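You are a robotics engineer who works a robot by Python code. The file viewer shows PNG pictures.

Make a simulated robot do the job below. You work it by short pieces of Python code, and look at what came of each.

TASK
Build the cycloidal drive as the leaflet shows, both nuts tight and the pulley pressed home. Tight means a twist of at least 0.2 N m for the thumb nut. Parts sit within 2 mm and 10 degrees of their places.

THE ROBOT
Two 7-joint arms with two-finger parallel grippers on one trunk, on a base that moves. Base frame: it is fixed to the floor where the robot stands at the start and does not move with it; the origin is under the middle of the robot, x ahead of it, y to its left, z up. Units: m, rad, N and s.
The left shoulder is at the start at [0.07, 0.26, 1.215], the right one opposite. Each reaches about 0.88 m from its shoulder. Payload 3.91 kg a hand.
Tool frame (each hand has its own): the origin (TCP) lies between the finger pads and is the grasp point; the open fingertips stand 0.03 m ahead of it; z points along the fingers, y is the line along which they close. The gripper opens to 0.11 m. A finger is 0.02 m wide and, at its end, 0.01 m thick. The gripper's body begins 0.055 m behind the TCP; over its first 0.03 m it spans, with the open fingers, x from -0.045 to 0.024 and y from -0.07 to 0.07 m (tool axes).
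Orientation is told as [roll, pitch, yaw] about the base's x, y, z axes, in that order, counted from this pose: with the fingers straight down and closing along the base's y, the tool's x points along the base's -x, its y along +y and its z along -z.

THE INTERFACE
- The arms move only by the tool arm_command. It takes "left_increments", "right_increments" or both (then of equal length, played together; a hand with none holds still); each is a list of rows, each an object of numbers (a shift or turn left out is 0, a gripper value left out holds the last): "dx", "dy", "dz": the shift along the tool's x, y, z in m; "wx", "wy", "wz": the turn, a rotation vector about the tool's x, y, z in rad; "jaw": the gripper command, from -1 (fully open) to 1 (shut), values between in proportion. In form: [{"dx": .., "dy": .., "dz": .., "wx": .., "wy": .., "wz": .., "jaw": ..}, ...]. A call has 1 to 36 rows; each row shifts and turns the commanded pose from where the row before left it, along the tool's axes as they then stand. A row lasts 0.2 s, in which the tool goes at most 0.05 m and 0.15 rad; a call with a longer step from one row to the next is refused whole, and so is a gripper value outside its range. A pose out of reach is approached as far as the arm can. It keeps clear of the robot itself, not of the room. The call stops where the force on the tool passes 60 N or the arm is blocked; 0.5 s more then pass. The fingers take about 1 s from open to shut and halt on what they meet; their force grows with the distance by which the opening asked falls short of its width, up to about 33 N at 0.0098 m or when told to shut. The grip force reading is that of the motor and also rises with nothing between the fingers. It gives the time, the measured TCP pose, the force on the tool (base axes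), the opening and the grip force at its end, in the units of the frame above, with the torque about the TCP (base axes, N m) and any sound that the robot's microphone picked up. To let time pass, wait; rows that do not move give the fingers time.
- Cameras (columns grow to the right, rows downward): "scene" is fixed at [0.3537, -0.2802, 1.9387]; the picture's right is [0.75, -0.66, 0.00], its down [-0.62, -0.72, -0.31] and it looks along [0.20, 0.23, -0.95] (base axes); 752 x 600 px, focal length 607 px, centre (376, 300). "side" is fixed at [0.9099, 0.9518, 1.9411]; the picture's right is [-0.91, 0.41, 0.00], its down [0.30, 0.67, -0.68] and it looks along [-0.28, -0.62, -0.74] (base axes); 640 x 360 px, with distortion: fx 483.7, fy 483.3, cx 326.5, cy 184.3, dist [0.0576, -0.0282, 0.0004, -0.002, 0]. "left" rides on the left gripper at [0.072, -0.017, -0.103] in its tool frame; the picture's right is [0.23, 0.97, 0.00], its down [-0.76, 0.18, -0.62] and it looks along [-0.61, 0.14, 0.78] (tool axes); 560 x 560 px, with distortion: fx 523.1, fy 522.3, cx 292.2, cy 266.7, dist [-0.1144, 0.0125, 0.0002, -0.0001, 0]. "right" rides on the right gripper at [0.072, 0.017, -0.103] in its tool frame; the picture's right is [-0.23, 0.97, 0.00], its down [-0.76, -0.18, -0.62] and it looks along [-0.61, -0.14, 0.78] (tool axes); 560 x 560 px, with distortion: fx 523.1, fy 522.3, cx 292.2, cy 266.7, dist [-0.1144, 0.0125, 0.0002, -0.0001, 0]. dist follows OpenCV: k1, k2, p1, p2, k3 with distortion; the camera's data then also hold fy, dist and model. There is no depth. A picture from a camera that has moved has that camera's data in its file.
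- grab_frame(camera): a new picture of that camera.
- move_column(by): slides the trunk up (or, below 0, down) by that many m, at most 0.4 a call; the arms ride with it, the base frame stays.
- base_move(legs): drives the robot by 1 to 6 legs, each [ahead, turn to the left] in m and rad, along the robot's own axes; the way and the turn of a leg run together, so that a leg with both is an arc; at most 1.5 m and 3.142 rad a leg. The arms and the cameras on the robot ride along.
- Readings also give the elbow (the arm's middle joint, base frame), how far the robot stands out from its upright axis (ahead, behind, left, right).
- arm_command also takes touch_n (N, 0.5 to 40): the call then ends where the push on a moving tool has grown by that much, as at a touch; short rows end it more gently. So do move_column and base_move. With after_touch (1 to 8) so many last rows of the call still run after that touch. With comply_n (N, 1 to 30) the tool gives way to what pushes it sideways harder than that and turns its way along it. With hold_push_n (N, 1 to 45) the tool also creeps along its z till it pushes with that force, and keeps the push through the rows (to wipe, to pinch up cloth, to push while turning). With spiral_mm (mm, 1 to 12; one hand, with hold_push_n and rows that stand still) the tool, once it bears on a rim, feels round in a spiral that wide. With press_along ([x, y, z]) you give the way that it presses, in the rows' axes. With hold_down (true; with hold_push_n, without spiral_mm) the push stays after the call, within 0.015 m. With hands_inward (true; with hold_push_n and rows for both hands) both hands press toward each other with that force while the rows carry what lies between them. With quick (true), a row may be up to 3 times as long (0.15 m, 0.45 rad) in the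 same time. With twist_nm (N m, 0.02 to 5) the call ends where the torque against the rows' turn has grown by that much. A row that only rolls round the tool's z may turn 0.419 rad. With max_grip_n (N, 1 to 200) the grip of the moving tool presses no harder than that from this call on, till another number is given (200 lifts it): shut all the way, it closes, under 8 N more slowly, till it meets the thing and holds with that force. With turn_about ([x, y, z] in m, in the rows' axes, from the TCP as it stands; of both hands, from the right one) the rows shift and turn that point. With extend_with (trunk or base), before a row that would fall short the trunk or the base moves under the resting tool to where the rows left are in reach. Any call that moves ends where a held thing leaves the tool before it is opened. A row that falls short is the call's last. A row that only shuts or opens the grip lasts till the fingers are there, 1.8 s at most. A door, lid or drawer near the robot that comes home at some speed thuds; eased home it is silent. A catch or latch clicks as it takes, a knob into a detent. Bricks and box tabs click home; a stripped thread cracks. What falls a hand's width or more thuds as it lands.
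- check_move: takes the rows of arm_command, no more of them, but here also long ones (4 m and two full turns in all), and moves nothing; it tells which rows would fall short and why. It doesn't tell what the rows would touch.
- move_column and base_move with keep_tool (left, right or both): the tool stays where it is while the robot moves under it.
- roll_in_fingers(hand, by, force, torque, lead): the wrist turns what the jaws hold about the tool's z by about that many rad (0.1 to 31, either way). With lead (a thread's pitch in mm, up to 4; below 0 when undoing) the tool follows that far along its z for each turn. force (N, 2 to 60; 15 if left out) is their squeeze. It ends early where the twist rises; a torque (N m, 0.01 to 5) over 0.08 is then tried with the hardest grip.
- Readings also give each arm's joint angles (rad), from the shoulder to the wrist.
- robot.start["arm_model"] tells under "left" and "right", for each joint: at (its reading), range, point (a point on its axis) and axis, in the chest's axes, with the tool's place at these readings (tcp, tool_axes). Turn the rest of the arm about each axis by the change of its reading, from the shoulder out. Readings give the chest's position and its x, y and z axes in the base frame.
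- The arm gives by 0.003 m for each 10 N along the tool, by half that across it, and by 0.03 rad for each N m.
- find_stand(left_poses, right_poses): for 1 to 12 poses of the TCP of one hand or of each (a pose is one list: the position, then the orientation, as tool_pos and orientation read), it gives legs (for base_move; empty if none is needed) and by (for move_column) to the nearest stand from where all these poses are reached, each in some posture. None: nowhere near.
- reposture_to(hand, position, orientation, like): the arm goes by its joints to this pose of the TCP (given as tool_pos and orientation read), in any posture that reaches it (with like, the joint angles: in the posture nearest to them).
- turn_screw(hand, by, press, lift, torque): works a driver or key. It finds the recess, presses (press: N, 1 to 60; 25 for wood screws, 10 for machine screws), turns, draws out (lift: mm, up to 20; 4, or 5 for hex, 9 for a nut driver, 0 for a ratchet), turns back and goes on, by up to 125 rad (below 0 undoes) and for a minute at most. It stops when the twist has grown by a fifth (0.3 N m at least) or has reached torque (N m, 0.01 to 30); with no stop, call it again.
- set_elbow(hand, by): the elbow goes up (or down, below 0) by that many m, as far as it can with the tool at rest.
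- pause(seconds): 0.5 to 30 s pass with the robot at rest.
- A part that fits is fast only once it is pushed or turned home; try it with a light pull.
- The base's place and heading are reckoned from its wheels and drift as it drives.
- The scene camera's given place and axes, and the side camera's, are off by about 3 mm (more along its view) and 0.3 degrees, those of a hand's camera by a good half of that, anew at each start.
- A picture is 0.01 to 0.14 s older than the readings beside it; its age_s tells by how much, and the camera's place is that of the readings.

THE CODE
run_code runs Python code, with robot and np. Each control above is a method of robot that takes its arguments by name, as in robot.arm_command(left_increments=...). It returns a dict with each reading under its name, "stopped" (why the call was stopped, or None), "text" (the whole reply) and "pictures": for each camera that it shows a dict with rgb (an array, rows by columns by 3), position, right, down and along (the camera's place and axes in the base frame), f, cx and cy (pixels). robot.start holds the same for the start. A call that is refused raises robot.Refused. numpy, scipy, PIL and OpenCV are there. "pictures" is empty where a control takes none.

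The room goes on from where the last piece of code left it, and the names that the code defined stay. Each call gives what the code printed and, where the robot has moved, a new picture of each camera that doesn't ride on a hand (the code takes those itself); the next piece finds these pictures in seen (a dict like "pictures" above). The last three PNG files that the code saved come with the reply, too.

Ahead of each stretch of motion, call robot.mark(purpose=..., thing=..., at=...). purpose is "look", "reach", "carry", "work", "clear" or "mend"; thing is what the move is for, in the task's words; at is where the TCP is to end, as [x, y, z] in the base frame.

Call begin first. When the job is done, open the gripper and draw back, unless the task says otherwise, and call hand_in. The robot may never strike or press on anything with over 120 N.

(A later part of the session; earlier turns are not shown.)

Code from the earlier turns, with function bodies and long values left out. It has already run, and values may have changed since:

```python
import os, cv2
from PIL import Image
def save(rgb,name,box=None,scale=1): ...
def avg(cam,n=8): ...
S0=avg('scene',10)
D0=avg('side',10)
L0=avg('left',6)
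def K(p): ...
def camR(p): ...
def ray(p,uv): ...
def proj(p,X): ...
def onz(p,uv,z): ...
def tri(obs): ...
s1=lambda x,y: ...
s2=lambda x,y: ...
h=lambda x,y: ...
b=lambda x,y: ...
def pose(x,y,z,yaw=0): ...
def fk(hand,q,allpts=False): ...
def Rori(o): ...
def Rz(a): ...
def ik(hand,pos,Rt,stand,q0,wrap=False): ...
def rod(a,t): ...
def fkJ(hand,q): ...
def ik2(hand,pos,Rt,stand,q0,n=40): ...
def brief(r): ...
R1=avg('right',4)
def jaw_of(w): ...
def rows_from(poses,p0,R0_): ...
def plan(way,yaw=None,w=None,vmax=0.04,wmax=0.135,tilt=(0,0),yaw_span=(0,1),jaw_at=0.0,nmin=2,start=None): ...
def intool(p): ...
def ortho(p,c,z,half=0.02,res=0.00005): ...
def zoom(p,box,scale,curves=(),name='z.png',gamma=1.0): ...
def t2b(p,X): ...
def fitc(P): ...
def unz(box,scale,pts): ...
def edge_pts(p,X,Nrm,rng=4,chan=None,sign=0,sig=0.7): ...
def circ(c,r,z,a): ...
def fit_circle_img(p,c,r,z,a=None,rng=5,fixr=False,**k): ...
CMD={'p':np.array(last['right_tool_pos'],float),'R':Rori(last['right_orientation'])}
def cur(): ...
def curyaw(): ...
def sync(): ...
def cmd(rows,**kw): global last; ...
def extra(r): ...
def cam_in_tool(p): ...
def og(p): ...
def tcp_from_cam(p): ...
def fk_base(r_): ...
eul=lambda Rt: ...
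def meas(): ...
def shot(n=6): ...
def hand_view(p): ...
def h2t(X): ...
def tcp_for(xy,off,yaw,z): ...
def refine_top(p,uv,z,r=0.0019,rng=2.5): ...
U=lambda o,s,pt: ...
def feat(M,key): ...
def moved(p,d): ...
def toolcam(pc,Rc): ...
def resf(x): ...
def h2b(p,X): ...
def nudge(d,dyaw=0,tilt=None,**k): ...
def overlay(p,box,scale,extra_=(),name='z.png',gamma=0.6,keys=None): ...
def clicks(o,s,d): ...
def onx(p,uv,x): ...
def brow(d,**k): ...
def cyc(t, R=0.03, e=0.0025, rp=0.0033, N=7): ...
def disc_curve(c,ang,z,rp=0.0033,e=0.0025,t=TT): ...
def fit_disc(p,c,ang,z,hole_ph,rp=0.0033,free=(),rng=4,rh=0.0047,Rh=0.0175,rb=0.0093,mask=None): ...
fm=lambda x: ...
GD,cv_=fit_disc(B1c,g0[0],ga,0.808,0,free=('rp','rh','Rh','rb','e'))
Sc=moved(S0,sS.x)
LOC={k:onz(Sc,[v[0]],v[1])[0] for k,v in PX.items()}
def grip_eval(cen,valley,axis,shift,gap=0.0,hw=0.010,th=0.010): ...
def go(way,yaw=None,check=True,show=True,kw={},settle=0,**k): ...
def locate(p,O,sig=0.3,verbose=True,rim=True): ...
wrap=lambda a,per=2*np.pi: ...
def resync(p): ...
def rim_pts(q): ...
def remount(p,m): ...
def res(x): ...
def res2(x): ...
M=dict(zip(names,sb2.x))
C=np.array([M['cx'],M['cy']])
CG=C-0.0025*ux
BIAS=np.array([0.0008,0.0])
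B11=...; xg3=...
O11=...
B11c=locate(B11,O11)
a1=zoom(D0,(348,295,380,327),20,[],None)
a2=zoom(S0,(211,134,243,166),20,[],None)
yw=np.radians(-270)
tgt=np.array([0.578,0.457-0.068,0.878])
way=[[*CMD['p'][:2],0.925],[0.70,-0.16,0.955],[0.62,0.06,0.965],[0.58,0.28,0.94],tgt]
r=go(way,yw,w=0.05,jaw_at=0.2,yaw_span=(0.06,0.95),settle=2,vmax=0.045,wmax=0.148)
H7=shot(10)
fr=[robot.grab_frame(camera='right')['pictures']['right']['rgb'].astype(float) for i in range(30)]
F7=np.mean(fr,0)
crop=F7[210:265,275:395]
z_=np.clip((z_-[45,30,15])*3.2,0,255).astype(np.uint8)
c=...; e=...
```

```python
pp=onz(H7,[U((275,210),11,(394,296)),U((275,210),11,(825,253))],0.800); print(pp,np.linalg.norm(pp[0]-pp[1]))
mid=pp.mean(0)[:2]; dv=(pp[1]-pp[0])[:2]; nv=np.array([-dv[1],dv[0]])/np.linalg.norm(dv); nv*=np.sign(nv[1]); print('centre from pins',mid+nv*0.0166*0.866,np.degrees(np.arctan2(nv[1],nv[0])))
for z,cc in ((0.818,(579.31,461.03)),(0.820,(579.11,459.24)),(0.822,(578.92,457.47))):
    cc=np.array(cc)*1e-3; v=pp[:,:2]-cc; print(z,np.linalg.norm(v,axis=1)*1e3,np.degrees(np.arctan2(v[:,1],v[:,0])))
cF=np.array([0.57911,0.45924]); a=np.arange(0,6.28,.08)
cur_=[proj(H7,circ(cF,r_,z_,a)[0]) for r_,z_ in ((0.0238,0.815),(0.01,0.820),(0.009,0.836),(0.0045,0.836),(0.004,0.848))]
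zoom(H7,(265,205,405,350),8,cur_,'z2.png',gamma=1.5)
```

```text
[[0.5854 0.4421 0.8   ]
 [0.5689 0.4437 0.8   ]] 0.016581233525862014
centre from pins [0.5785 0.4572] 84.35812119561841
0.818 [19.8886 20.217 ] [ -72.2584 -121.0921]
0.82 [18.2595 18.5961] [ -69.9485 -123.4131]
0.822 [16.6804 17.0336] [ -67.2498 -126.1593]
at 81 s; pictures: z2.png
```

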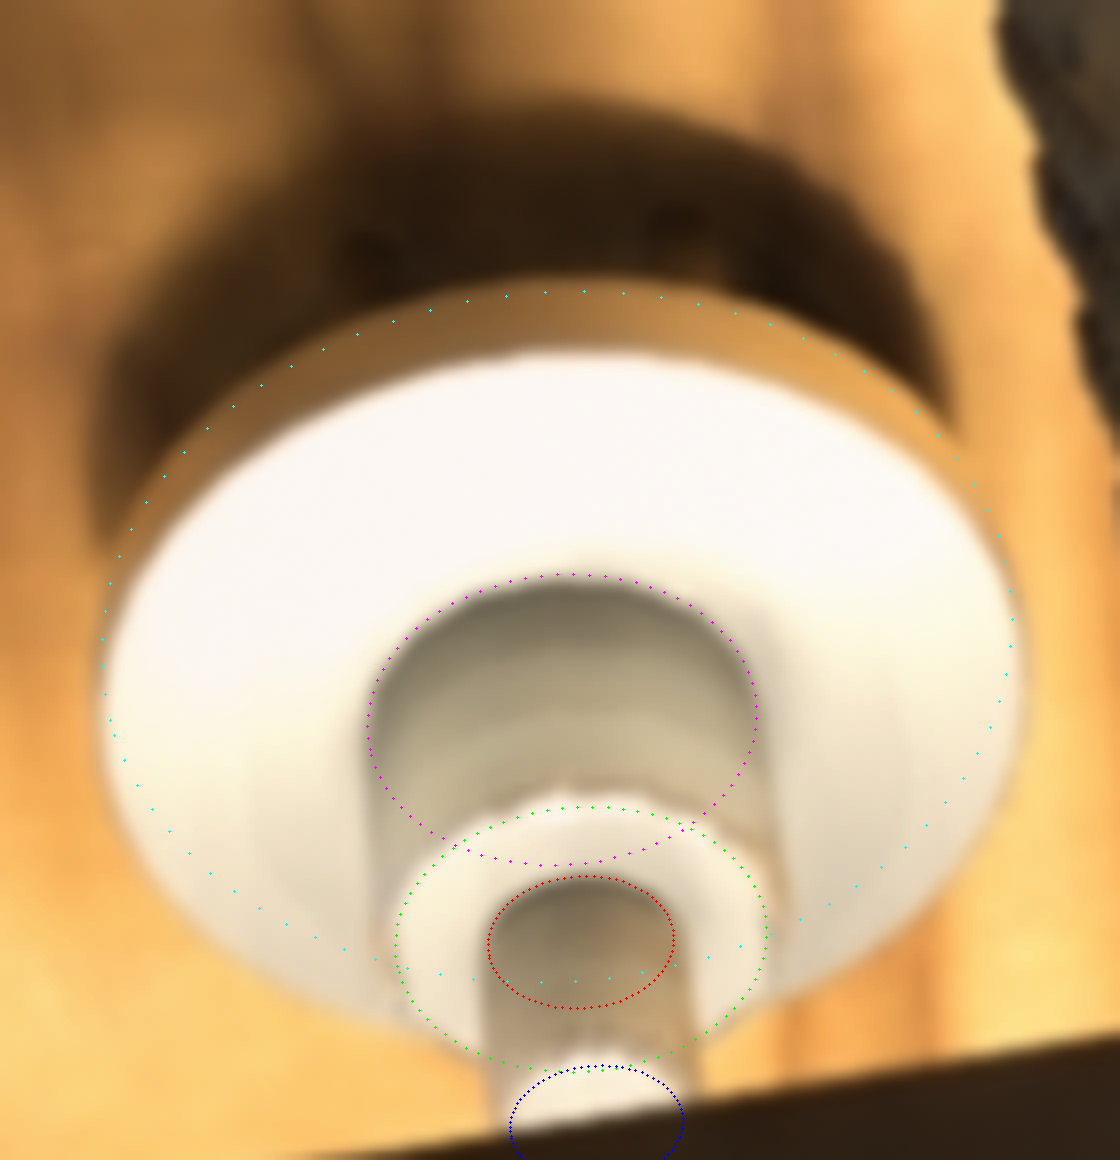

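```python
pinaz=np.radians(53.8); cF=np.array([0.5789,0.4573])
yw=curyaw(); d=tcp_for(cF,(-0.0005,0.0005),yw,0)-H7['tp']; d[2]=0.855-(H7['tp'][2]+H7['rd'][2])/2; print(d)
resync(H7)
robot.mark(purpose='reach',thing='output flange',at=(CMD['p']+d).tolist())
r=go([CMD['p']+d*[0.6,0.65,0.4],CMD['p']+d],yw,w=0.034,jaw_at=0.5,settle=3,vmax=0.02,tilt=(0.002,0))
H8=shot(8); print(H8['tp'],H8['to'])
for z in (0.821,0.822,0.823):
    c,rr,sd,e=fit_circle_img(H8,cF,0.0235,z,rng=5,chan=(0,0,1),sign=-1,a=np.r_[np.arange(-2.3,-0.8,.05),np.arange(1.1,2.0,.05)]); print(z,c*1e3,rr*1e3,sd)
cur_=[e]+[proj(H8,circ(cF,r_,z_,a)[0]) for r_,z_ in ((0.01,0.822),(0.009,0.8375),(0.004,0.8495))]
zoom(H8,(170,90,430,340),5,cur_,'z2.png',gamma=1.3)
```

```text
[-0.0018  0.0679 -0.0226]
{'stopped': None, 'time_s': 83.4, 'right_tool_pos': [0.577, 0.4557, 0.8539], 'right_orientation': [-0.001, 0.006, 1.575], 'right_ft_force': [-0.4, 0.7, -0.9], 'right_torque': [0.04, -0.02, -0.01], 'right_width': 0.0345, 'right_finger_force': 0.1, 'right_joint angles': [1.185, 0.096, -1.845, 1.155, -1.138, -0.23, 1.686], 'right_elbow': [0.6124, 0.2511, 1.223]}
err mm [-1.12 -0.48 -1.1 ] rows 9
[0.5757 0.4566 0.8549] [-0.0023  0.0065  1.5747]
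0.821 [577.1225 457.9241] 23.881755261806216 0.03507006313653582
0.822 [576.991  457.3891] 23.70807764617888 0.039061887098110204
0.823 [576.8629 456.8527] 23.534657461256888 0.034187477871256214
at 83 s; pictures: scene, side, z2.png
```

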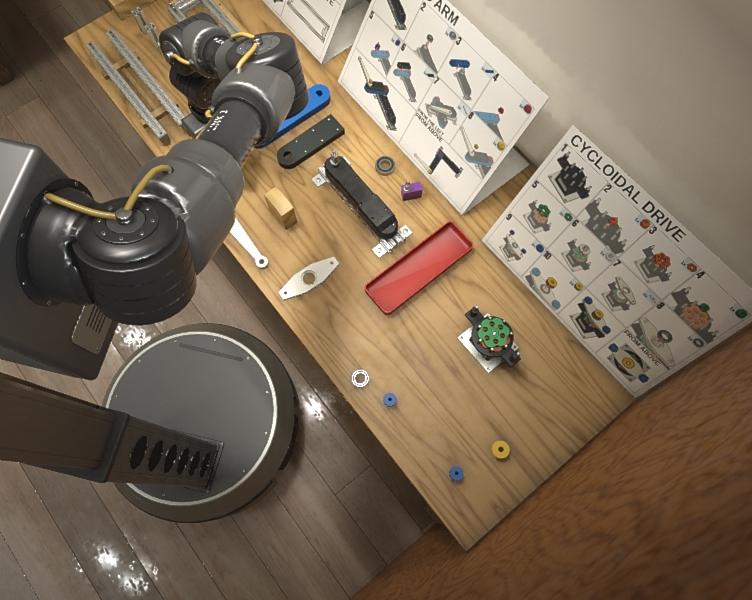

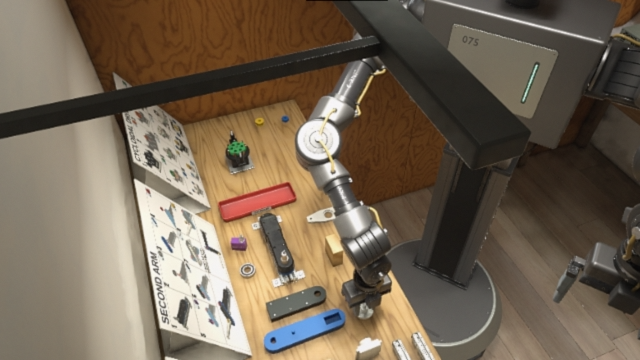

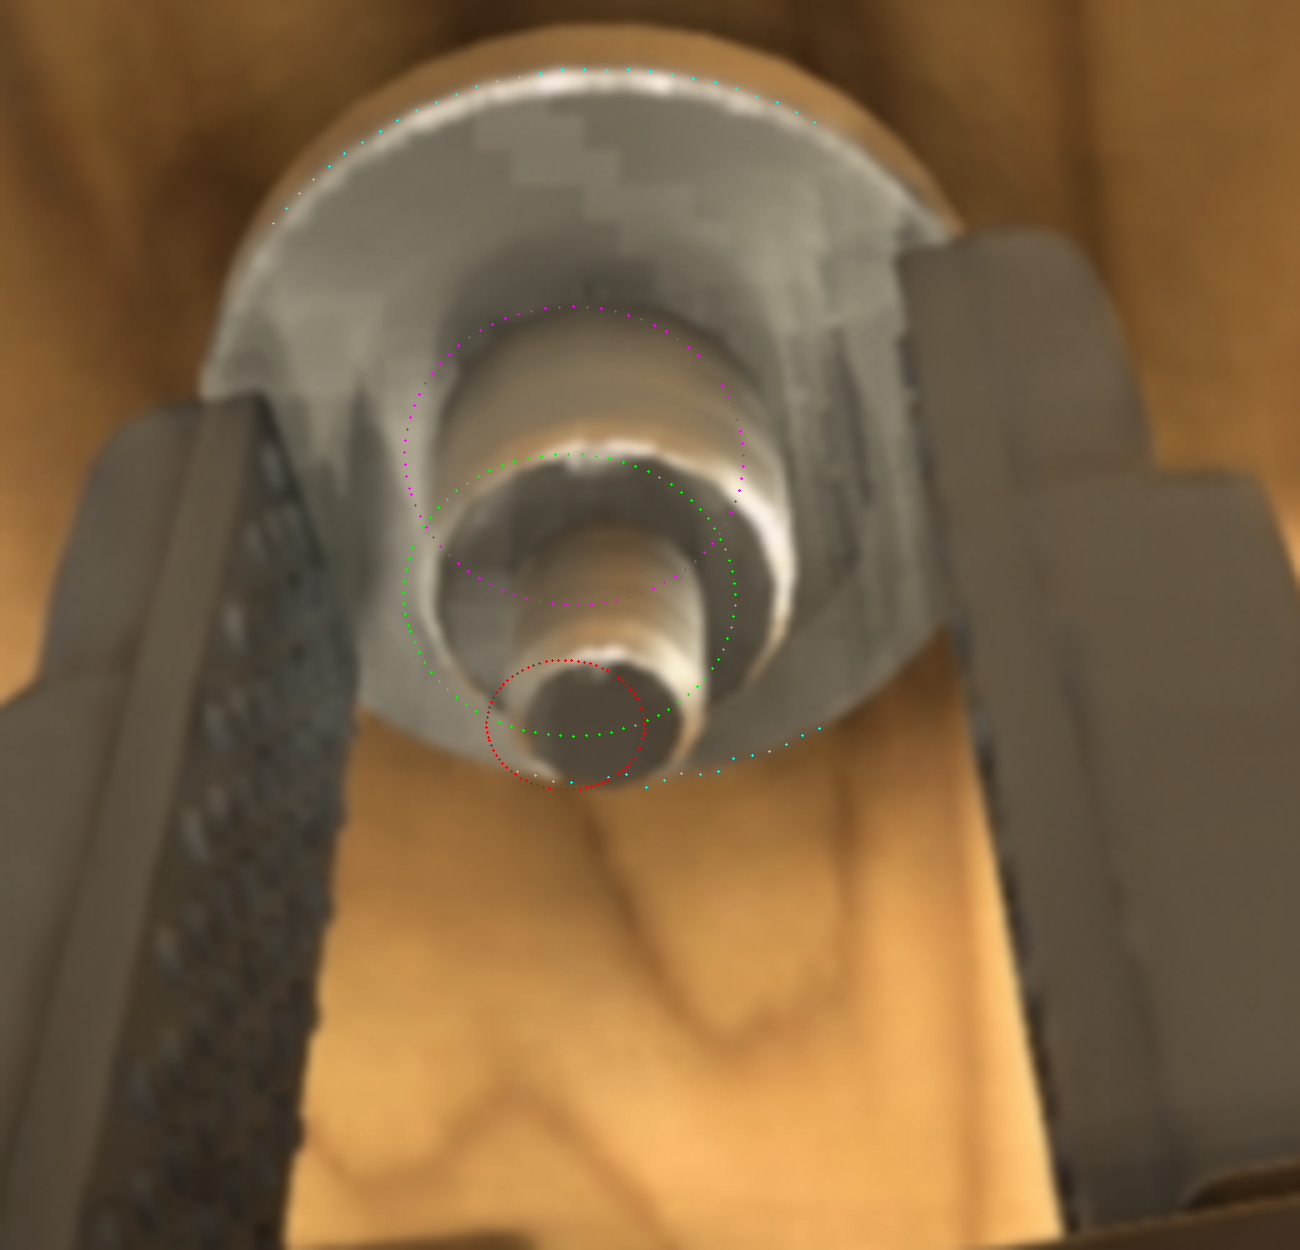

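```python
def b2h(p,X): return h2t((np.array(X,float)-p['tp'])@Rori(p['to']))
hh=b2h(H8,[0.57693,0.45712,0.8225]); print(hh*1e3)
robot.mark(purpose='reach',thing='output flange',at=[0.5765,0.4566,0.854])
row=dict(dx=0.0,dy=float(-(hh[1]-0.0005)),dz=0.0005)
r=cmd([row,{},dict(jaw=1.0)],max_grip_n=22); brief(r)
H9=shot(8); print(H9['tp'],H9['to']); q=hand_view(H9)
pin_h=wrap(pinaz-(H9['to'][2]+np.pi),np.pi/3); print('pin angle in hand',np.degrees(pin_h))
for z in (-0.031,-0.032,-0.033):
    c,rr,sd,e=fit_circle_img(q,(0,0.0005),0.0235,z,rng=5,chan=(0,0,1),sign=-1,a=np.r_[np.arange(-0.9,1.1,.05),np.arange(2.7,3.6,.05)]); print(z,c*1e3,rr*1e3,sd)
zoom(H9,(170,90,430,340),5,[e],'z2.png',gamma=1.0)
```

```text
[ -0.7217   1.1109 -32.3612]
{'stopped': None, 'time_s': 84.8, 'right_tool_pos': [0.5773, 0.456, 0.8535], 'right_orientation': [0.001, 0.006, 1.575], 'right_ft_force': [0.1, 0.5, 0.2], 'right_torque': [0.0, 0.01, -0.01], 'right_width': 0.0188, 'right_finger_force': 19.5, 'right_joint angles': [1.185, 0.094, -1.845, 1.15, -1.138, -0.229, 1.682], 'right_elbow': [0.6153, 0.251, 1.2196]}
[0.5761 0.4568 0.8546] [-0.0017  0.007   1.5742]
pin angle in hand 23.604194192537747
-0.031 [0.1669 0.6614] 23.54363277448915 0.07087283746673098
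-0.032 [-0.3777  0.7862] 23.71966468643986 0.06877955125854027
-0.033 [-0.9336  0.9153] 23.907406178220043 0.0707365585272679
at 85 s; pictures: scene, side, z2.png
```

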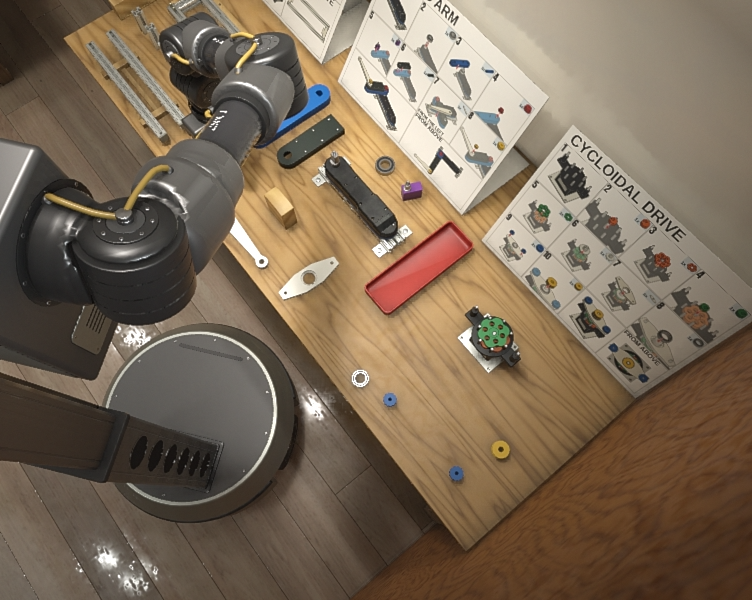

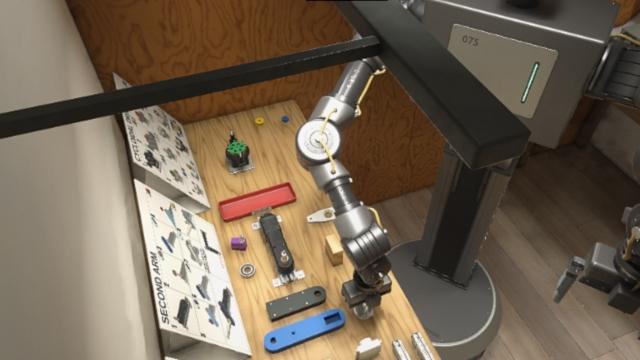

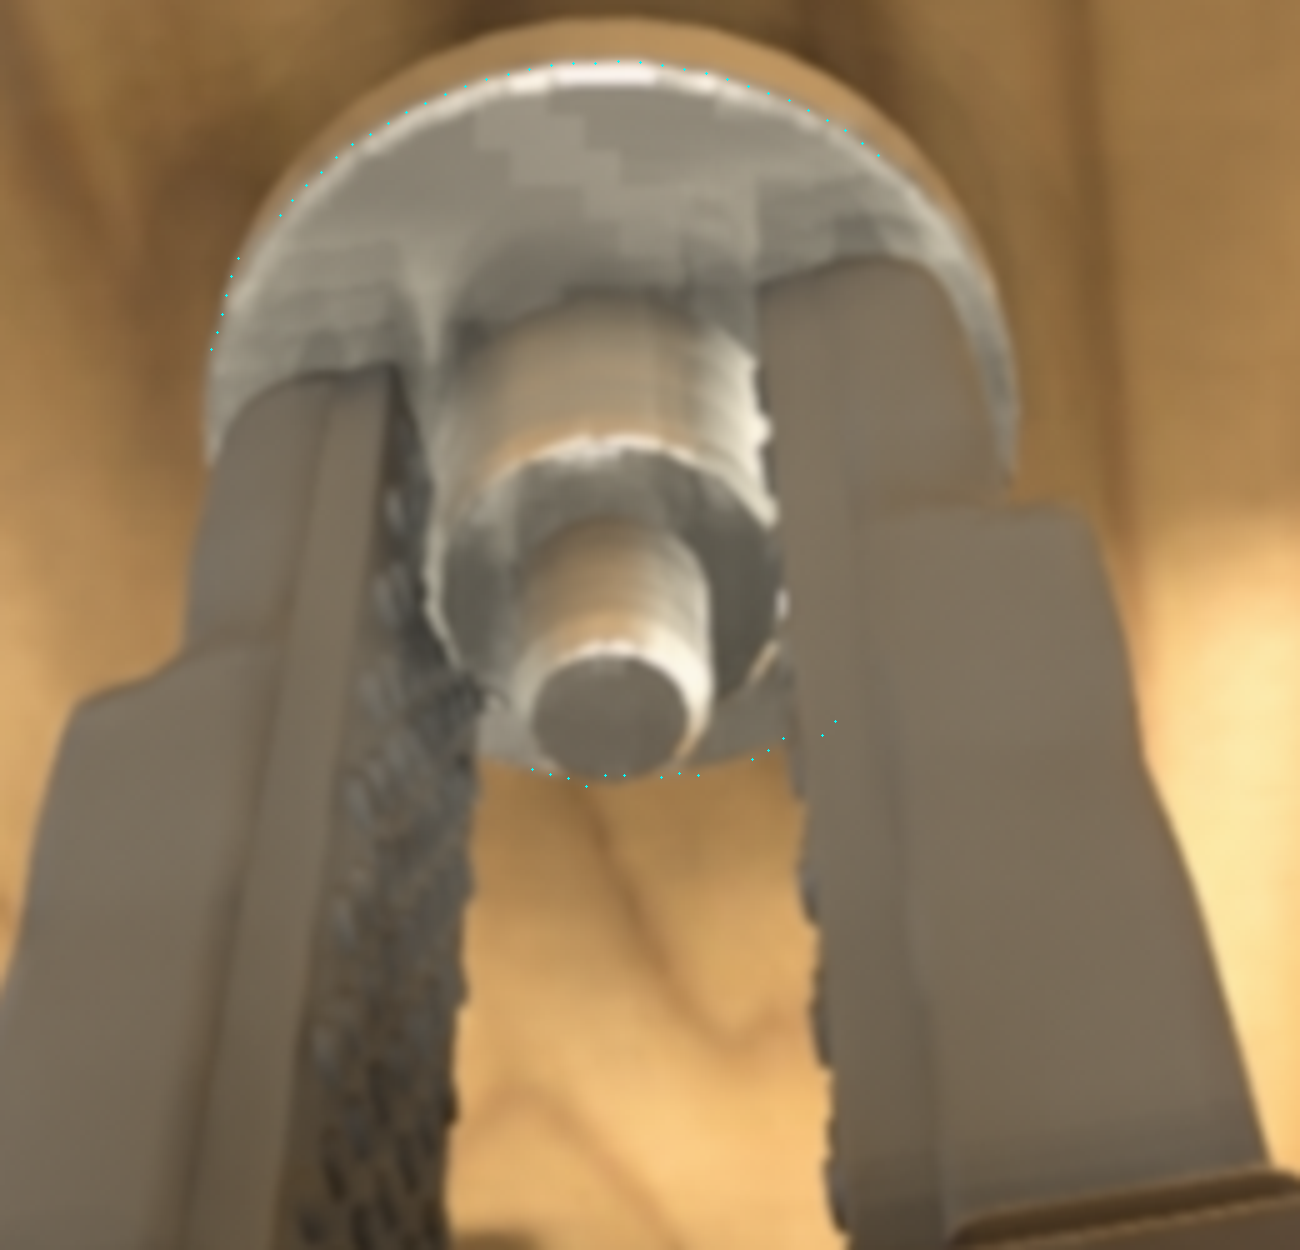

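```python
offF=np.array([-0.0005,0.0008]); zF=-0.0541
yw=M['az']+np.radians(30)-pin_h+np.radians(60)-np.pi; print(np.degrees(yw))
tgt=tcp_for(C,offF+BIAS,yw,0.930)
way=[[*CMD['p'][:2],0.90],[0.585,0.36,0.96],[0.64,0.05,0.98],[tgt[0]-0.003,tgt[1]+0.015,0.968],tgt]
robot.mark(purpose='carry',thing='output flange',at=tgt.tolist())
r=go(way,yw,settle=3,vmax=0.043,yaw_span=(0.08,0.9))
B12=shot(8); print(B12['tp'],B12['to']); q=hand_view(B12)
c,rr,sd,e=fit_circle_img(q,(0,0.0005),0.0235,-0.032,rng=3,chan=(0,0,1),sign=-1,a=np.r_[np.arange(-0.9,1.1,.05),np.arange(2.7,3.6,.05)]); print(c*1e3,rr*1e3,sd)
overlay(B12,(110,0,490,330),3.6,[e])
```

```text
-205.5390051141003
{'stopped': None, 'time_s': 89.5, 'right_tool_pos': [0.7063, -0.2016, 0.9294], 'right_orientation': [0.002, 0.003, 2.695], 'right_ft_force': [-0.4, 0.3, -1.0], 'right_torque': [0.01, 0.02, 0.0], 'right_width': 0.0188, 'right_finger_force': 20.0, 'right_joint angles': [1.279, 1.639, -2.056, 1.564, -0.796, 0.019, -0.565], 'right_elbow': [0.5478, -0.2585, 1.3613]}
err mm [-1.32  0.52 -0.6 ] rows 23
[ 0.7041 -0.2021  0.9294] [0.0025 0.0042 2.6953]
[-0.3215  0.7679] 23.402373013738465 0.0830699384770095
at 90 s; pictures: scene, side, z.png
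```

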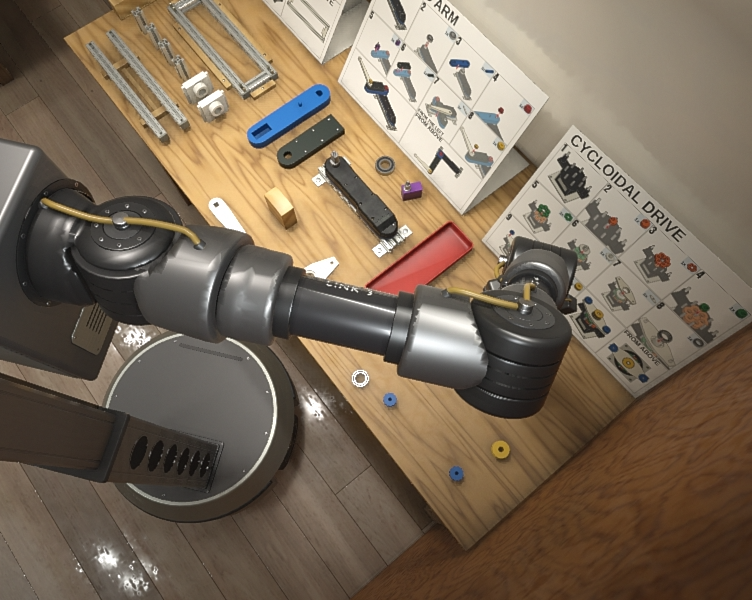

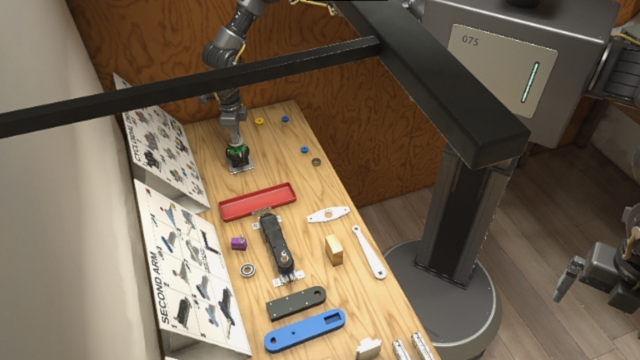

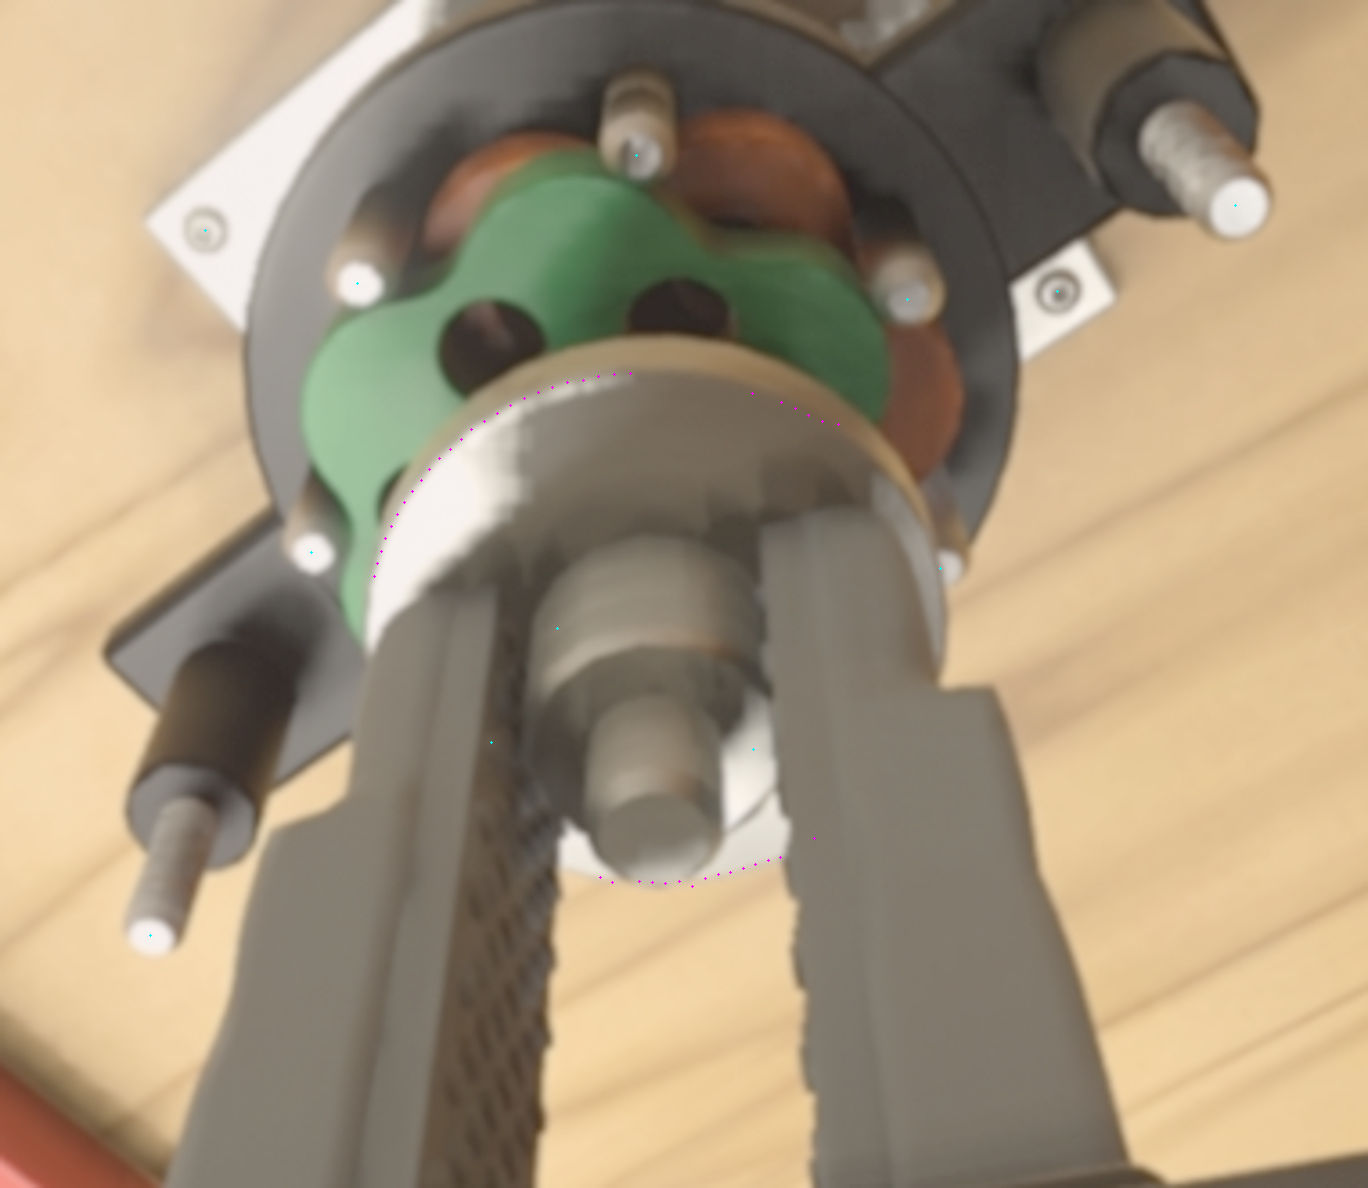

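```python
O12=clicks((110,0),3.6,{('pin',1):(639,157),('pin',2):(361,284),('pin',3):(313,552),('pin',0):(908,299),('stud',1):(1238,206),('stud',-1):(151,936),('scr',-1,1):(205,230),('scr',1,-1):(1058,292)})
B12c=locate(B12,O12)
q=hand_view(H9); c2,r2,sd,e=fit_circle_img(q,(-0.0003,0.0003),0.004,-0.0045,rng=4); print('stub top',c2*1e3,r2*1e3,sd)
print('stub top 12',onz(hand_view(B12),[U((110,0),3.6,(654,838))],-0.0045)*1e3)
err=h2b(B12c,[*(offF+BIAS),zF])[0]-[*C,0]; ea=wrap(B12c['to'][2]+np.pi+pin_h-M['az']-np.radians(30),np.pi/3); print(err*1e3,np.degrees(ea))
xx,cv_=fit_disc(B12c,CG,M['az']+np.pi/6,0.8695,0,rp=GD['rp'],rh=GD['rh'],Rh=GD['Rh'],rb=GD['rb'],rng=3,mask=lambda e:(e[:,1]<90)|((e[:,0]<225)&(e[:,1]<125))); print(fm(xx),CG)
zoom(H9,(240,170,340,260),10,[e],'z2.png',gamma=1.0)
```

```text
d [ 0.1772  0.1212 -0.0386 -0.7796  0.5953  0.5349] res [-0.3 -0.4 -0.5 -0.  -0.1  0.1  0.3  0.1 -0.2  0.1  0.1 -0.1  0.   0.  -0.2  0. ] rim 47 
tcp [ 704.2552 -201.9594  929.4095] [0.0035 0.004  2.6958] cmd [ 707.6161 -202.1232  930.    ] [0.     0.     2.6959]
stub top [-0.247  0.72 ] 3.90722630862622 0.03407014652763614
stub top 12 [[ 0.0633  0.698  -4.5   ]]
[ -3.2476  -0.0994 875.3086] -0.0005998757372040808
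{'cx': 707.98, 'cy': -198.66, 'ang': -62.15, 'z': 869.5, 'rp': 3.34, 'rh': 4.87, 'Rh': 16.62, 'rb': 9.23, 'e': 2.5, 'med': 0.26} [ 0.7083 -0.199 ]
at 90 s; pictures: z2.png
```

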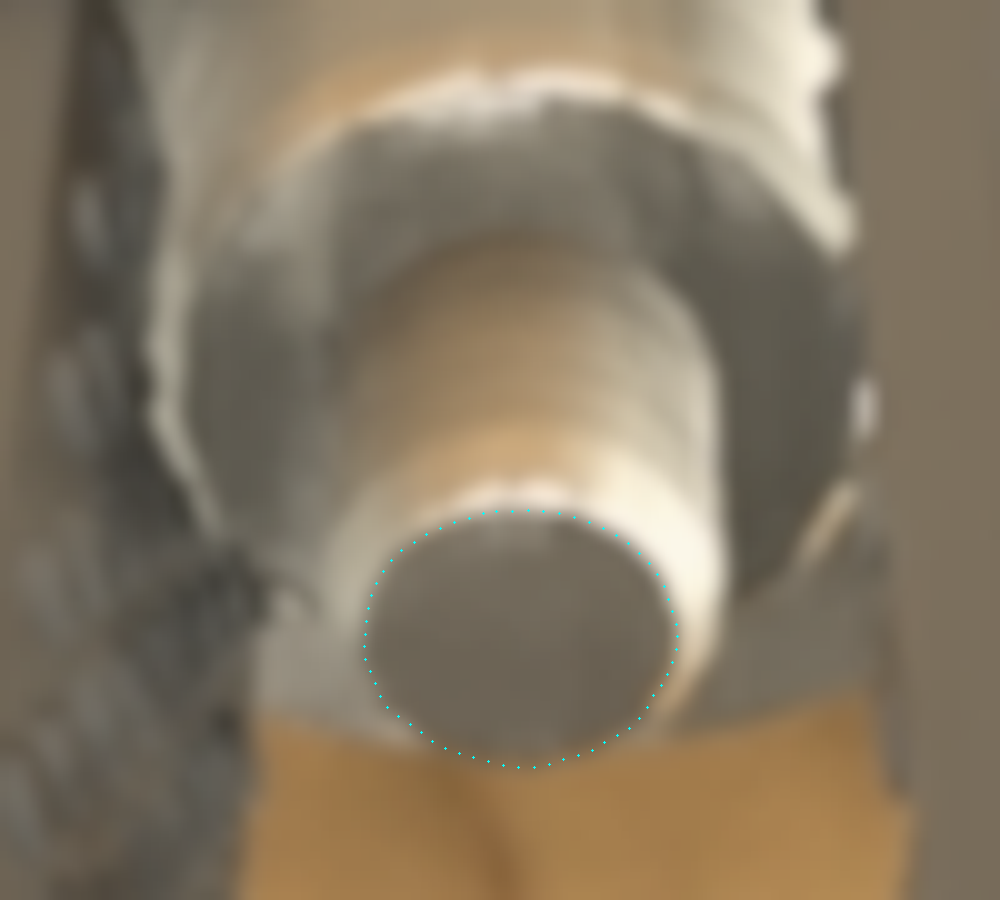

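```python
robot.mark(purpose='carry',thing='output flange',at=[0.7075,-0.2019,0.908])
rows=[brow([-err[0]*0.6,-err[1],-0.0015]),brow([-err[0]*0.35,0,-0.0015]),brow([0,0,-0.001])]+[brow([0,0,-0.001])]*4+[brow([0,0,-0.0015])]*7+[brow([0,0,-0.001])]*6
r=cmd(rows,touch_n=5); brief(r)
B13=shot(8); print(B13['tp'],B13['to'])
overlay(B13,(110,0,490,330),3.6)
```

```text
{'stopped': None, 'time_s': 93.8, 'right_tool_pos': [0.709, -0.2018, 0.907], 'right_orientation': [0.002, 0.003, 2.693], 'right_ft_force': [0.2, 0.4, 3.4], 'right_torque': [0.06, -0.01, 0.03], 'right_width': 0.0188, 'right_finger_force': 19.2, 'right_joint angles': [1.227, 1.58, -2.101, 1.51, -0.696, 0.045, -0.543], 'right_elbow': [0.5614, -0.2448, 1.3498]}
[ 0.7082 -0.2015  0.9066] [0.0011 0.0047 2.6956]
at 94 s; pictures: scene, side, z.png
```

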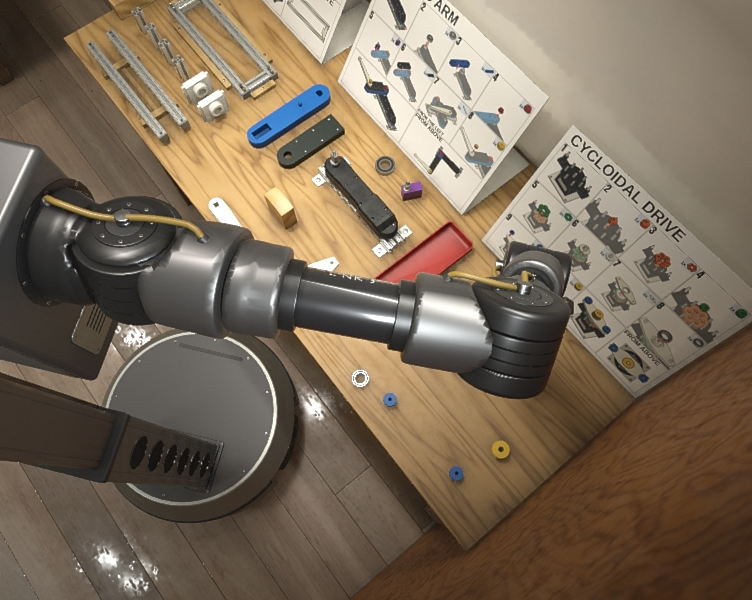

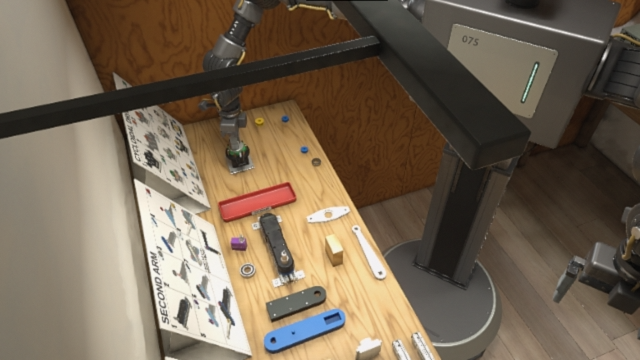

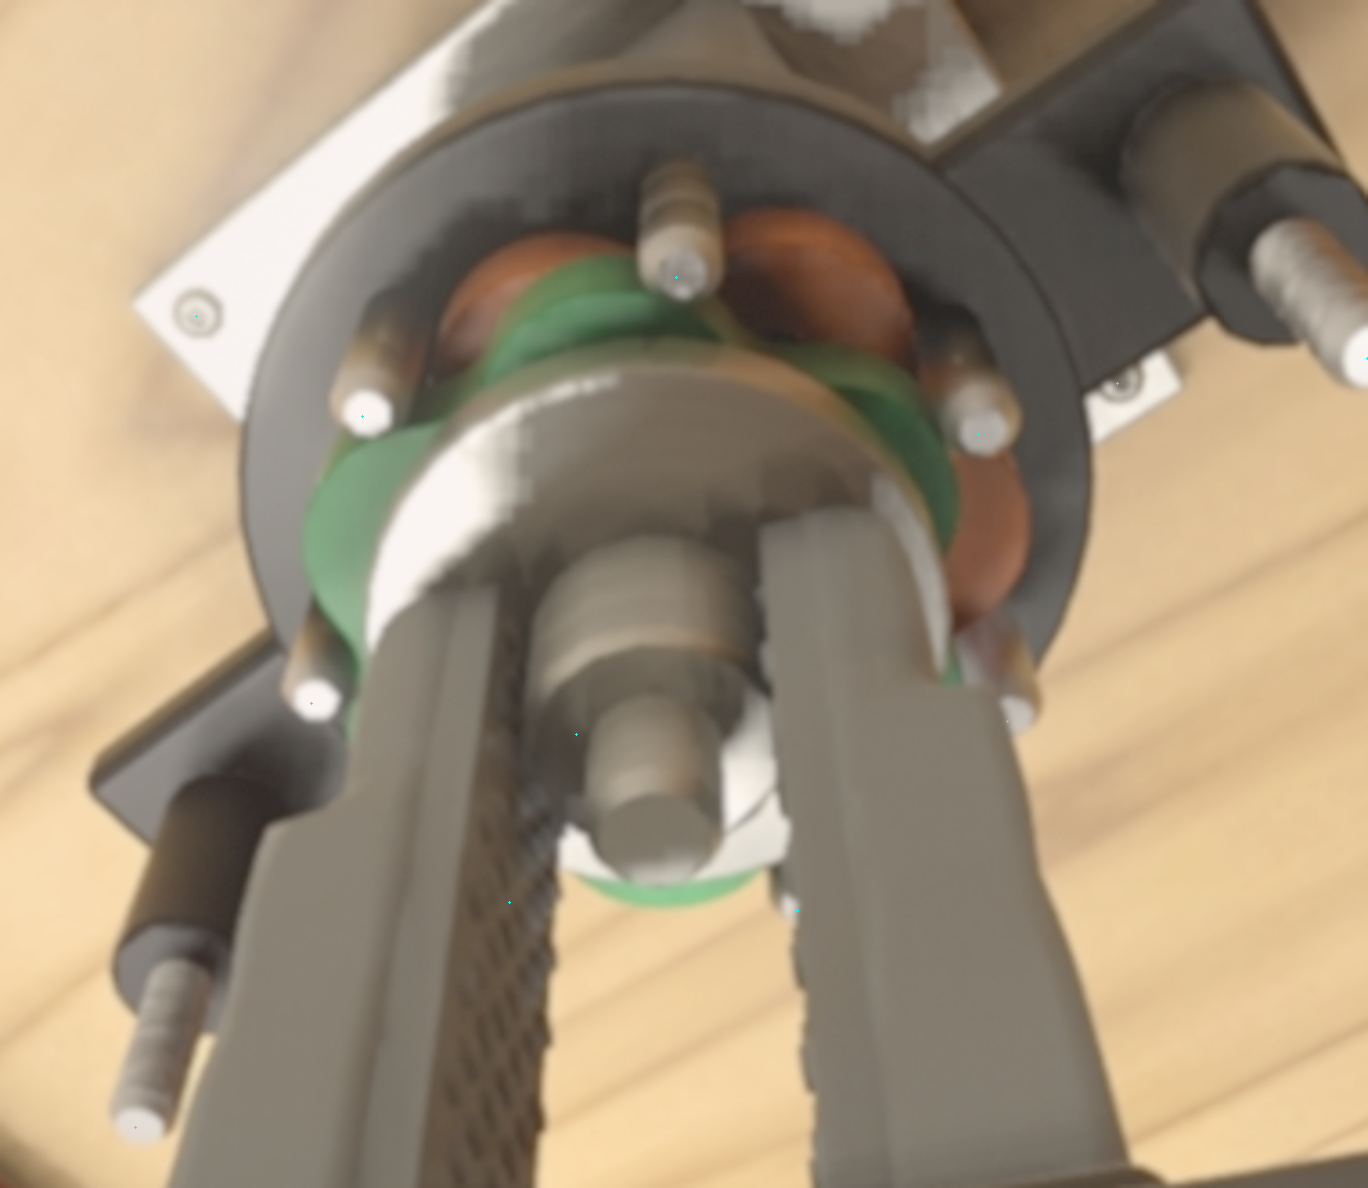

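```python
O13=clicks((110,0),3.6,{('pin',1):(682,272),('pin',2):(367,412),('pin',3):(316,700),('pin',0):(984,431),('stud',-1):(140,1125),('scr',-1,1):(198,313)})
B13c=locate(B13,O13); print((h2b(B13c,[*(offF+BIAS),zF])[0]-[*C,0])*1e3)
S1=avg('scene',12); D1=avg('side',12); S1c=dict(Sc); S1c['rgb']=S1['rgb']
o=ortho(S1c,LOC['bridge'],0.808,half=0.085,res=0.00016); Image.fromarray(o).save('z.png')
zoom(D1,(298,198,358,232),20,[],'z2.png')
```

```text
d [ 0.1114  0.5004  0.1773 -1.6194  1.6767  0.2225] res [-0.1  0.4  0.   0.1 -0.1 -0.1 -0.4 -0.2 -0.1 -0.2 -0.   0.1] rim 46 
tcp [ 708.2867 -200.984   906.8133] [0.0032 0.0039 2.6958] cmd [ 710.7013 -202.0238  905.5   ] [0.     0.     2.6959]
[  0.7838   0.8903 852.7126]
at 94 s; pictures: z.png, z2.png
```

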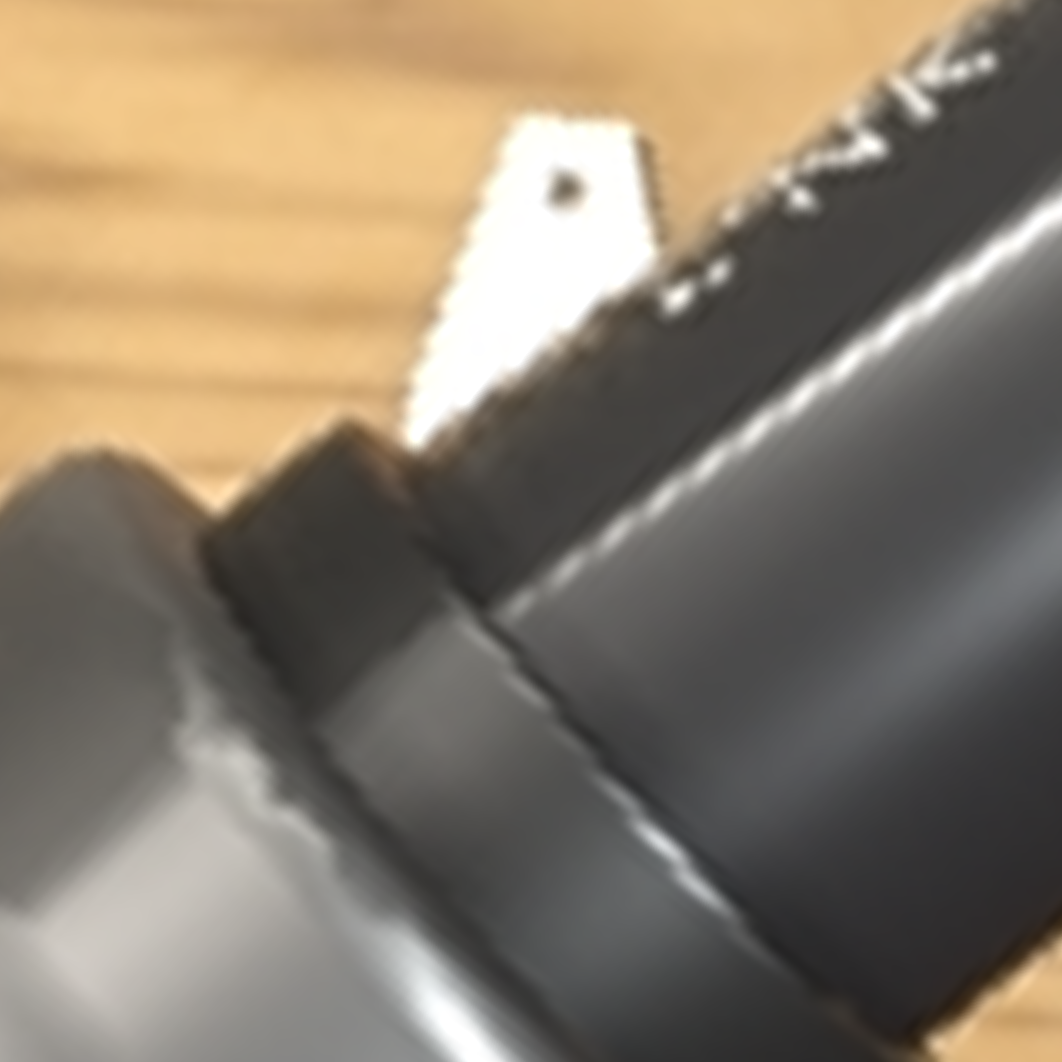

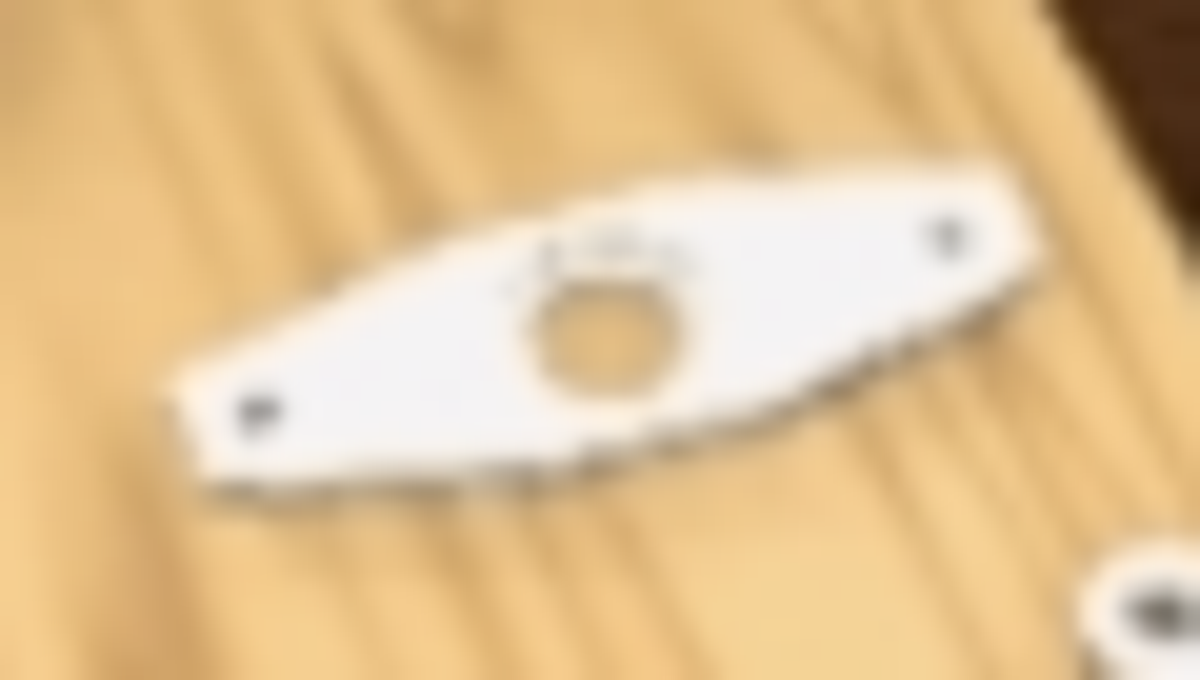

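```python
robot.mark(purpose='carry',thing='output flange',at=[0.7076,-0.2018,0.907])
r=cmd([brow([-0.0007,-0.0008,0.0007]),{},{}]); brief(r)
robot.mark(purpose='clear',thing='output flange',at=[0.7076,-0.2018,0.95])
r=cmd([dict(jaw=jaw_of(0.028))]); print(r['right_width'],r['right_ft_force'])
CMD['p']=CMD['p']+[-0.0018,0.0003,0.001]
bax=np.arctan2(*(LOC['br2']-LOC['br1'])[[1,0]]); yw=bax-np.pi
tgt=np.array([*LOC['bridge'][:2],0.872])
way=[[*CMD['p'][:2],0.94],[0.69,-0.16,0.96],[0.60,0.02,0.95],[0.535,0.118,0.905],tgt]
robot.mark(purpose='reach',thing='bridge plate',at=tgt.tolist())
r=go(way,yw,w=0.068,jaw_at=0.2,yaw_span=(0.08,0.95),settle=3,vmax=0.045)
H10=shot(10); print(H10['tp'],H10['to'])
save(H10['rgb'],'z.png',(0,0,560,400),2.5)
o=ortho(Sc,LOC['bridge'],0.808,half=0.085,res=0.00016); Image.fromarray(o).save('z2.png')
```

```text
{'stopped': None, 'time_s': 94.5, 'right_tool_pos': [0.71, -0.2022, 0.9066], 'right_orientation': [0.002, 0.003, 2.695], 'right_ft_force': [0.1, -0.3, 0.0], 'right_torque': [0.03, -0.03, 0.0], 'right_width': 0.0188, 'right_finger_force': 19.7, 'right_joint angles': [1.225, 1.581, -2.101, 1.511, -0.695, 0.045, -0.545], 'right_elbow': [0.5614, -0.2448, 1.3498]}
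0.0282 [0.0, -0.1, -0.5]
{'stopped': None, 'time_s': 98.6, 'right_tool_pos': [0.5296, 0.1263, 0.8709], 'right_orientation': [0.0, 0.001, 3.042], 'right_ft_force': [-0.6, -0.8, 0.1], 'right_torque': [-0.03, -0.03, 0.0], 'right_width': 0.0678, 'right_finger_force': 0.0, 'right_joint angles': [1.084, 0.904, -2.023, 2.154, -0.963, -0.689, 0.255], 'right_elbow': [0.6671, -0.0474, 1.2438]}
err mm [ 0.99  1.02 -1.1 ] rows 16
[0.5288 0.1252 0.8715] [-0.0014 -0.0007  3.0429]
at 99 s; pictures: scene, side, z.png, z2.png
```

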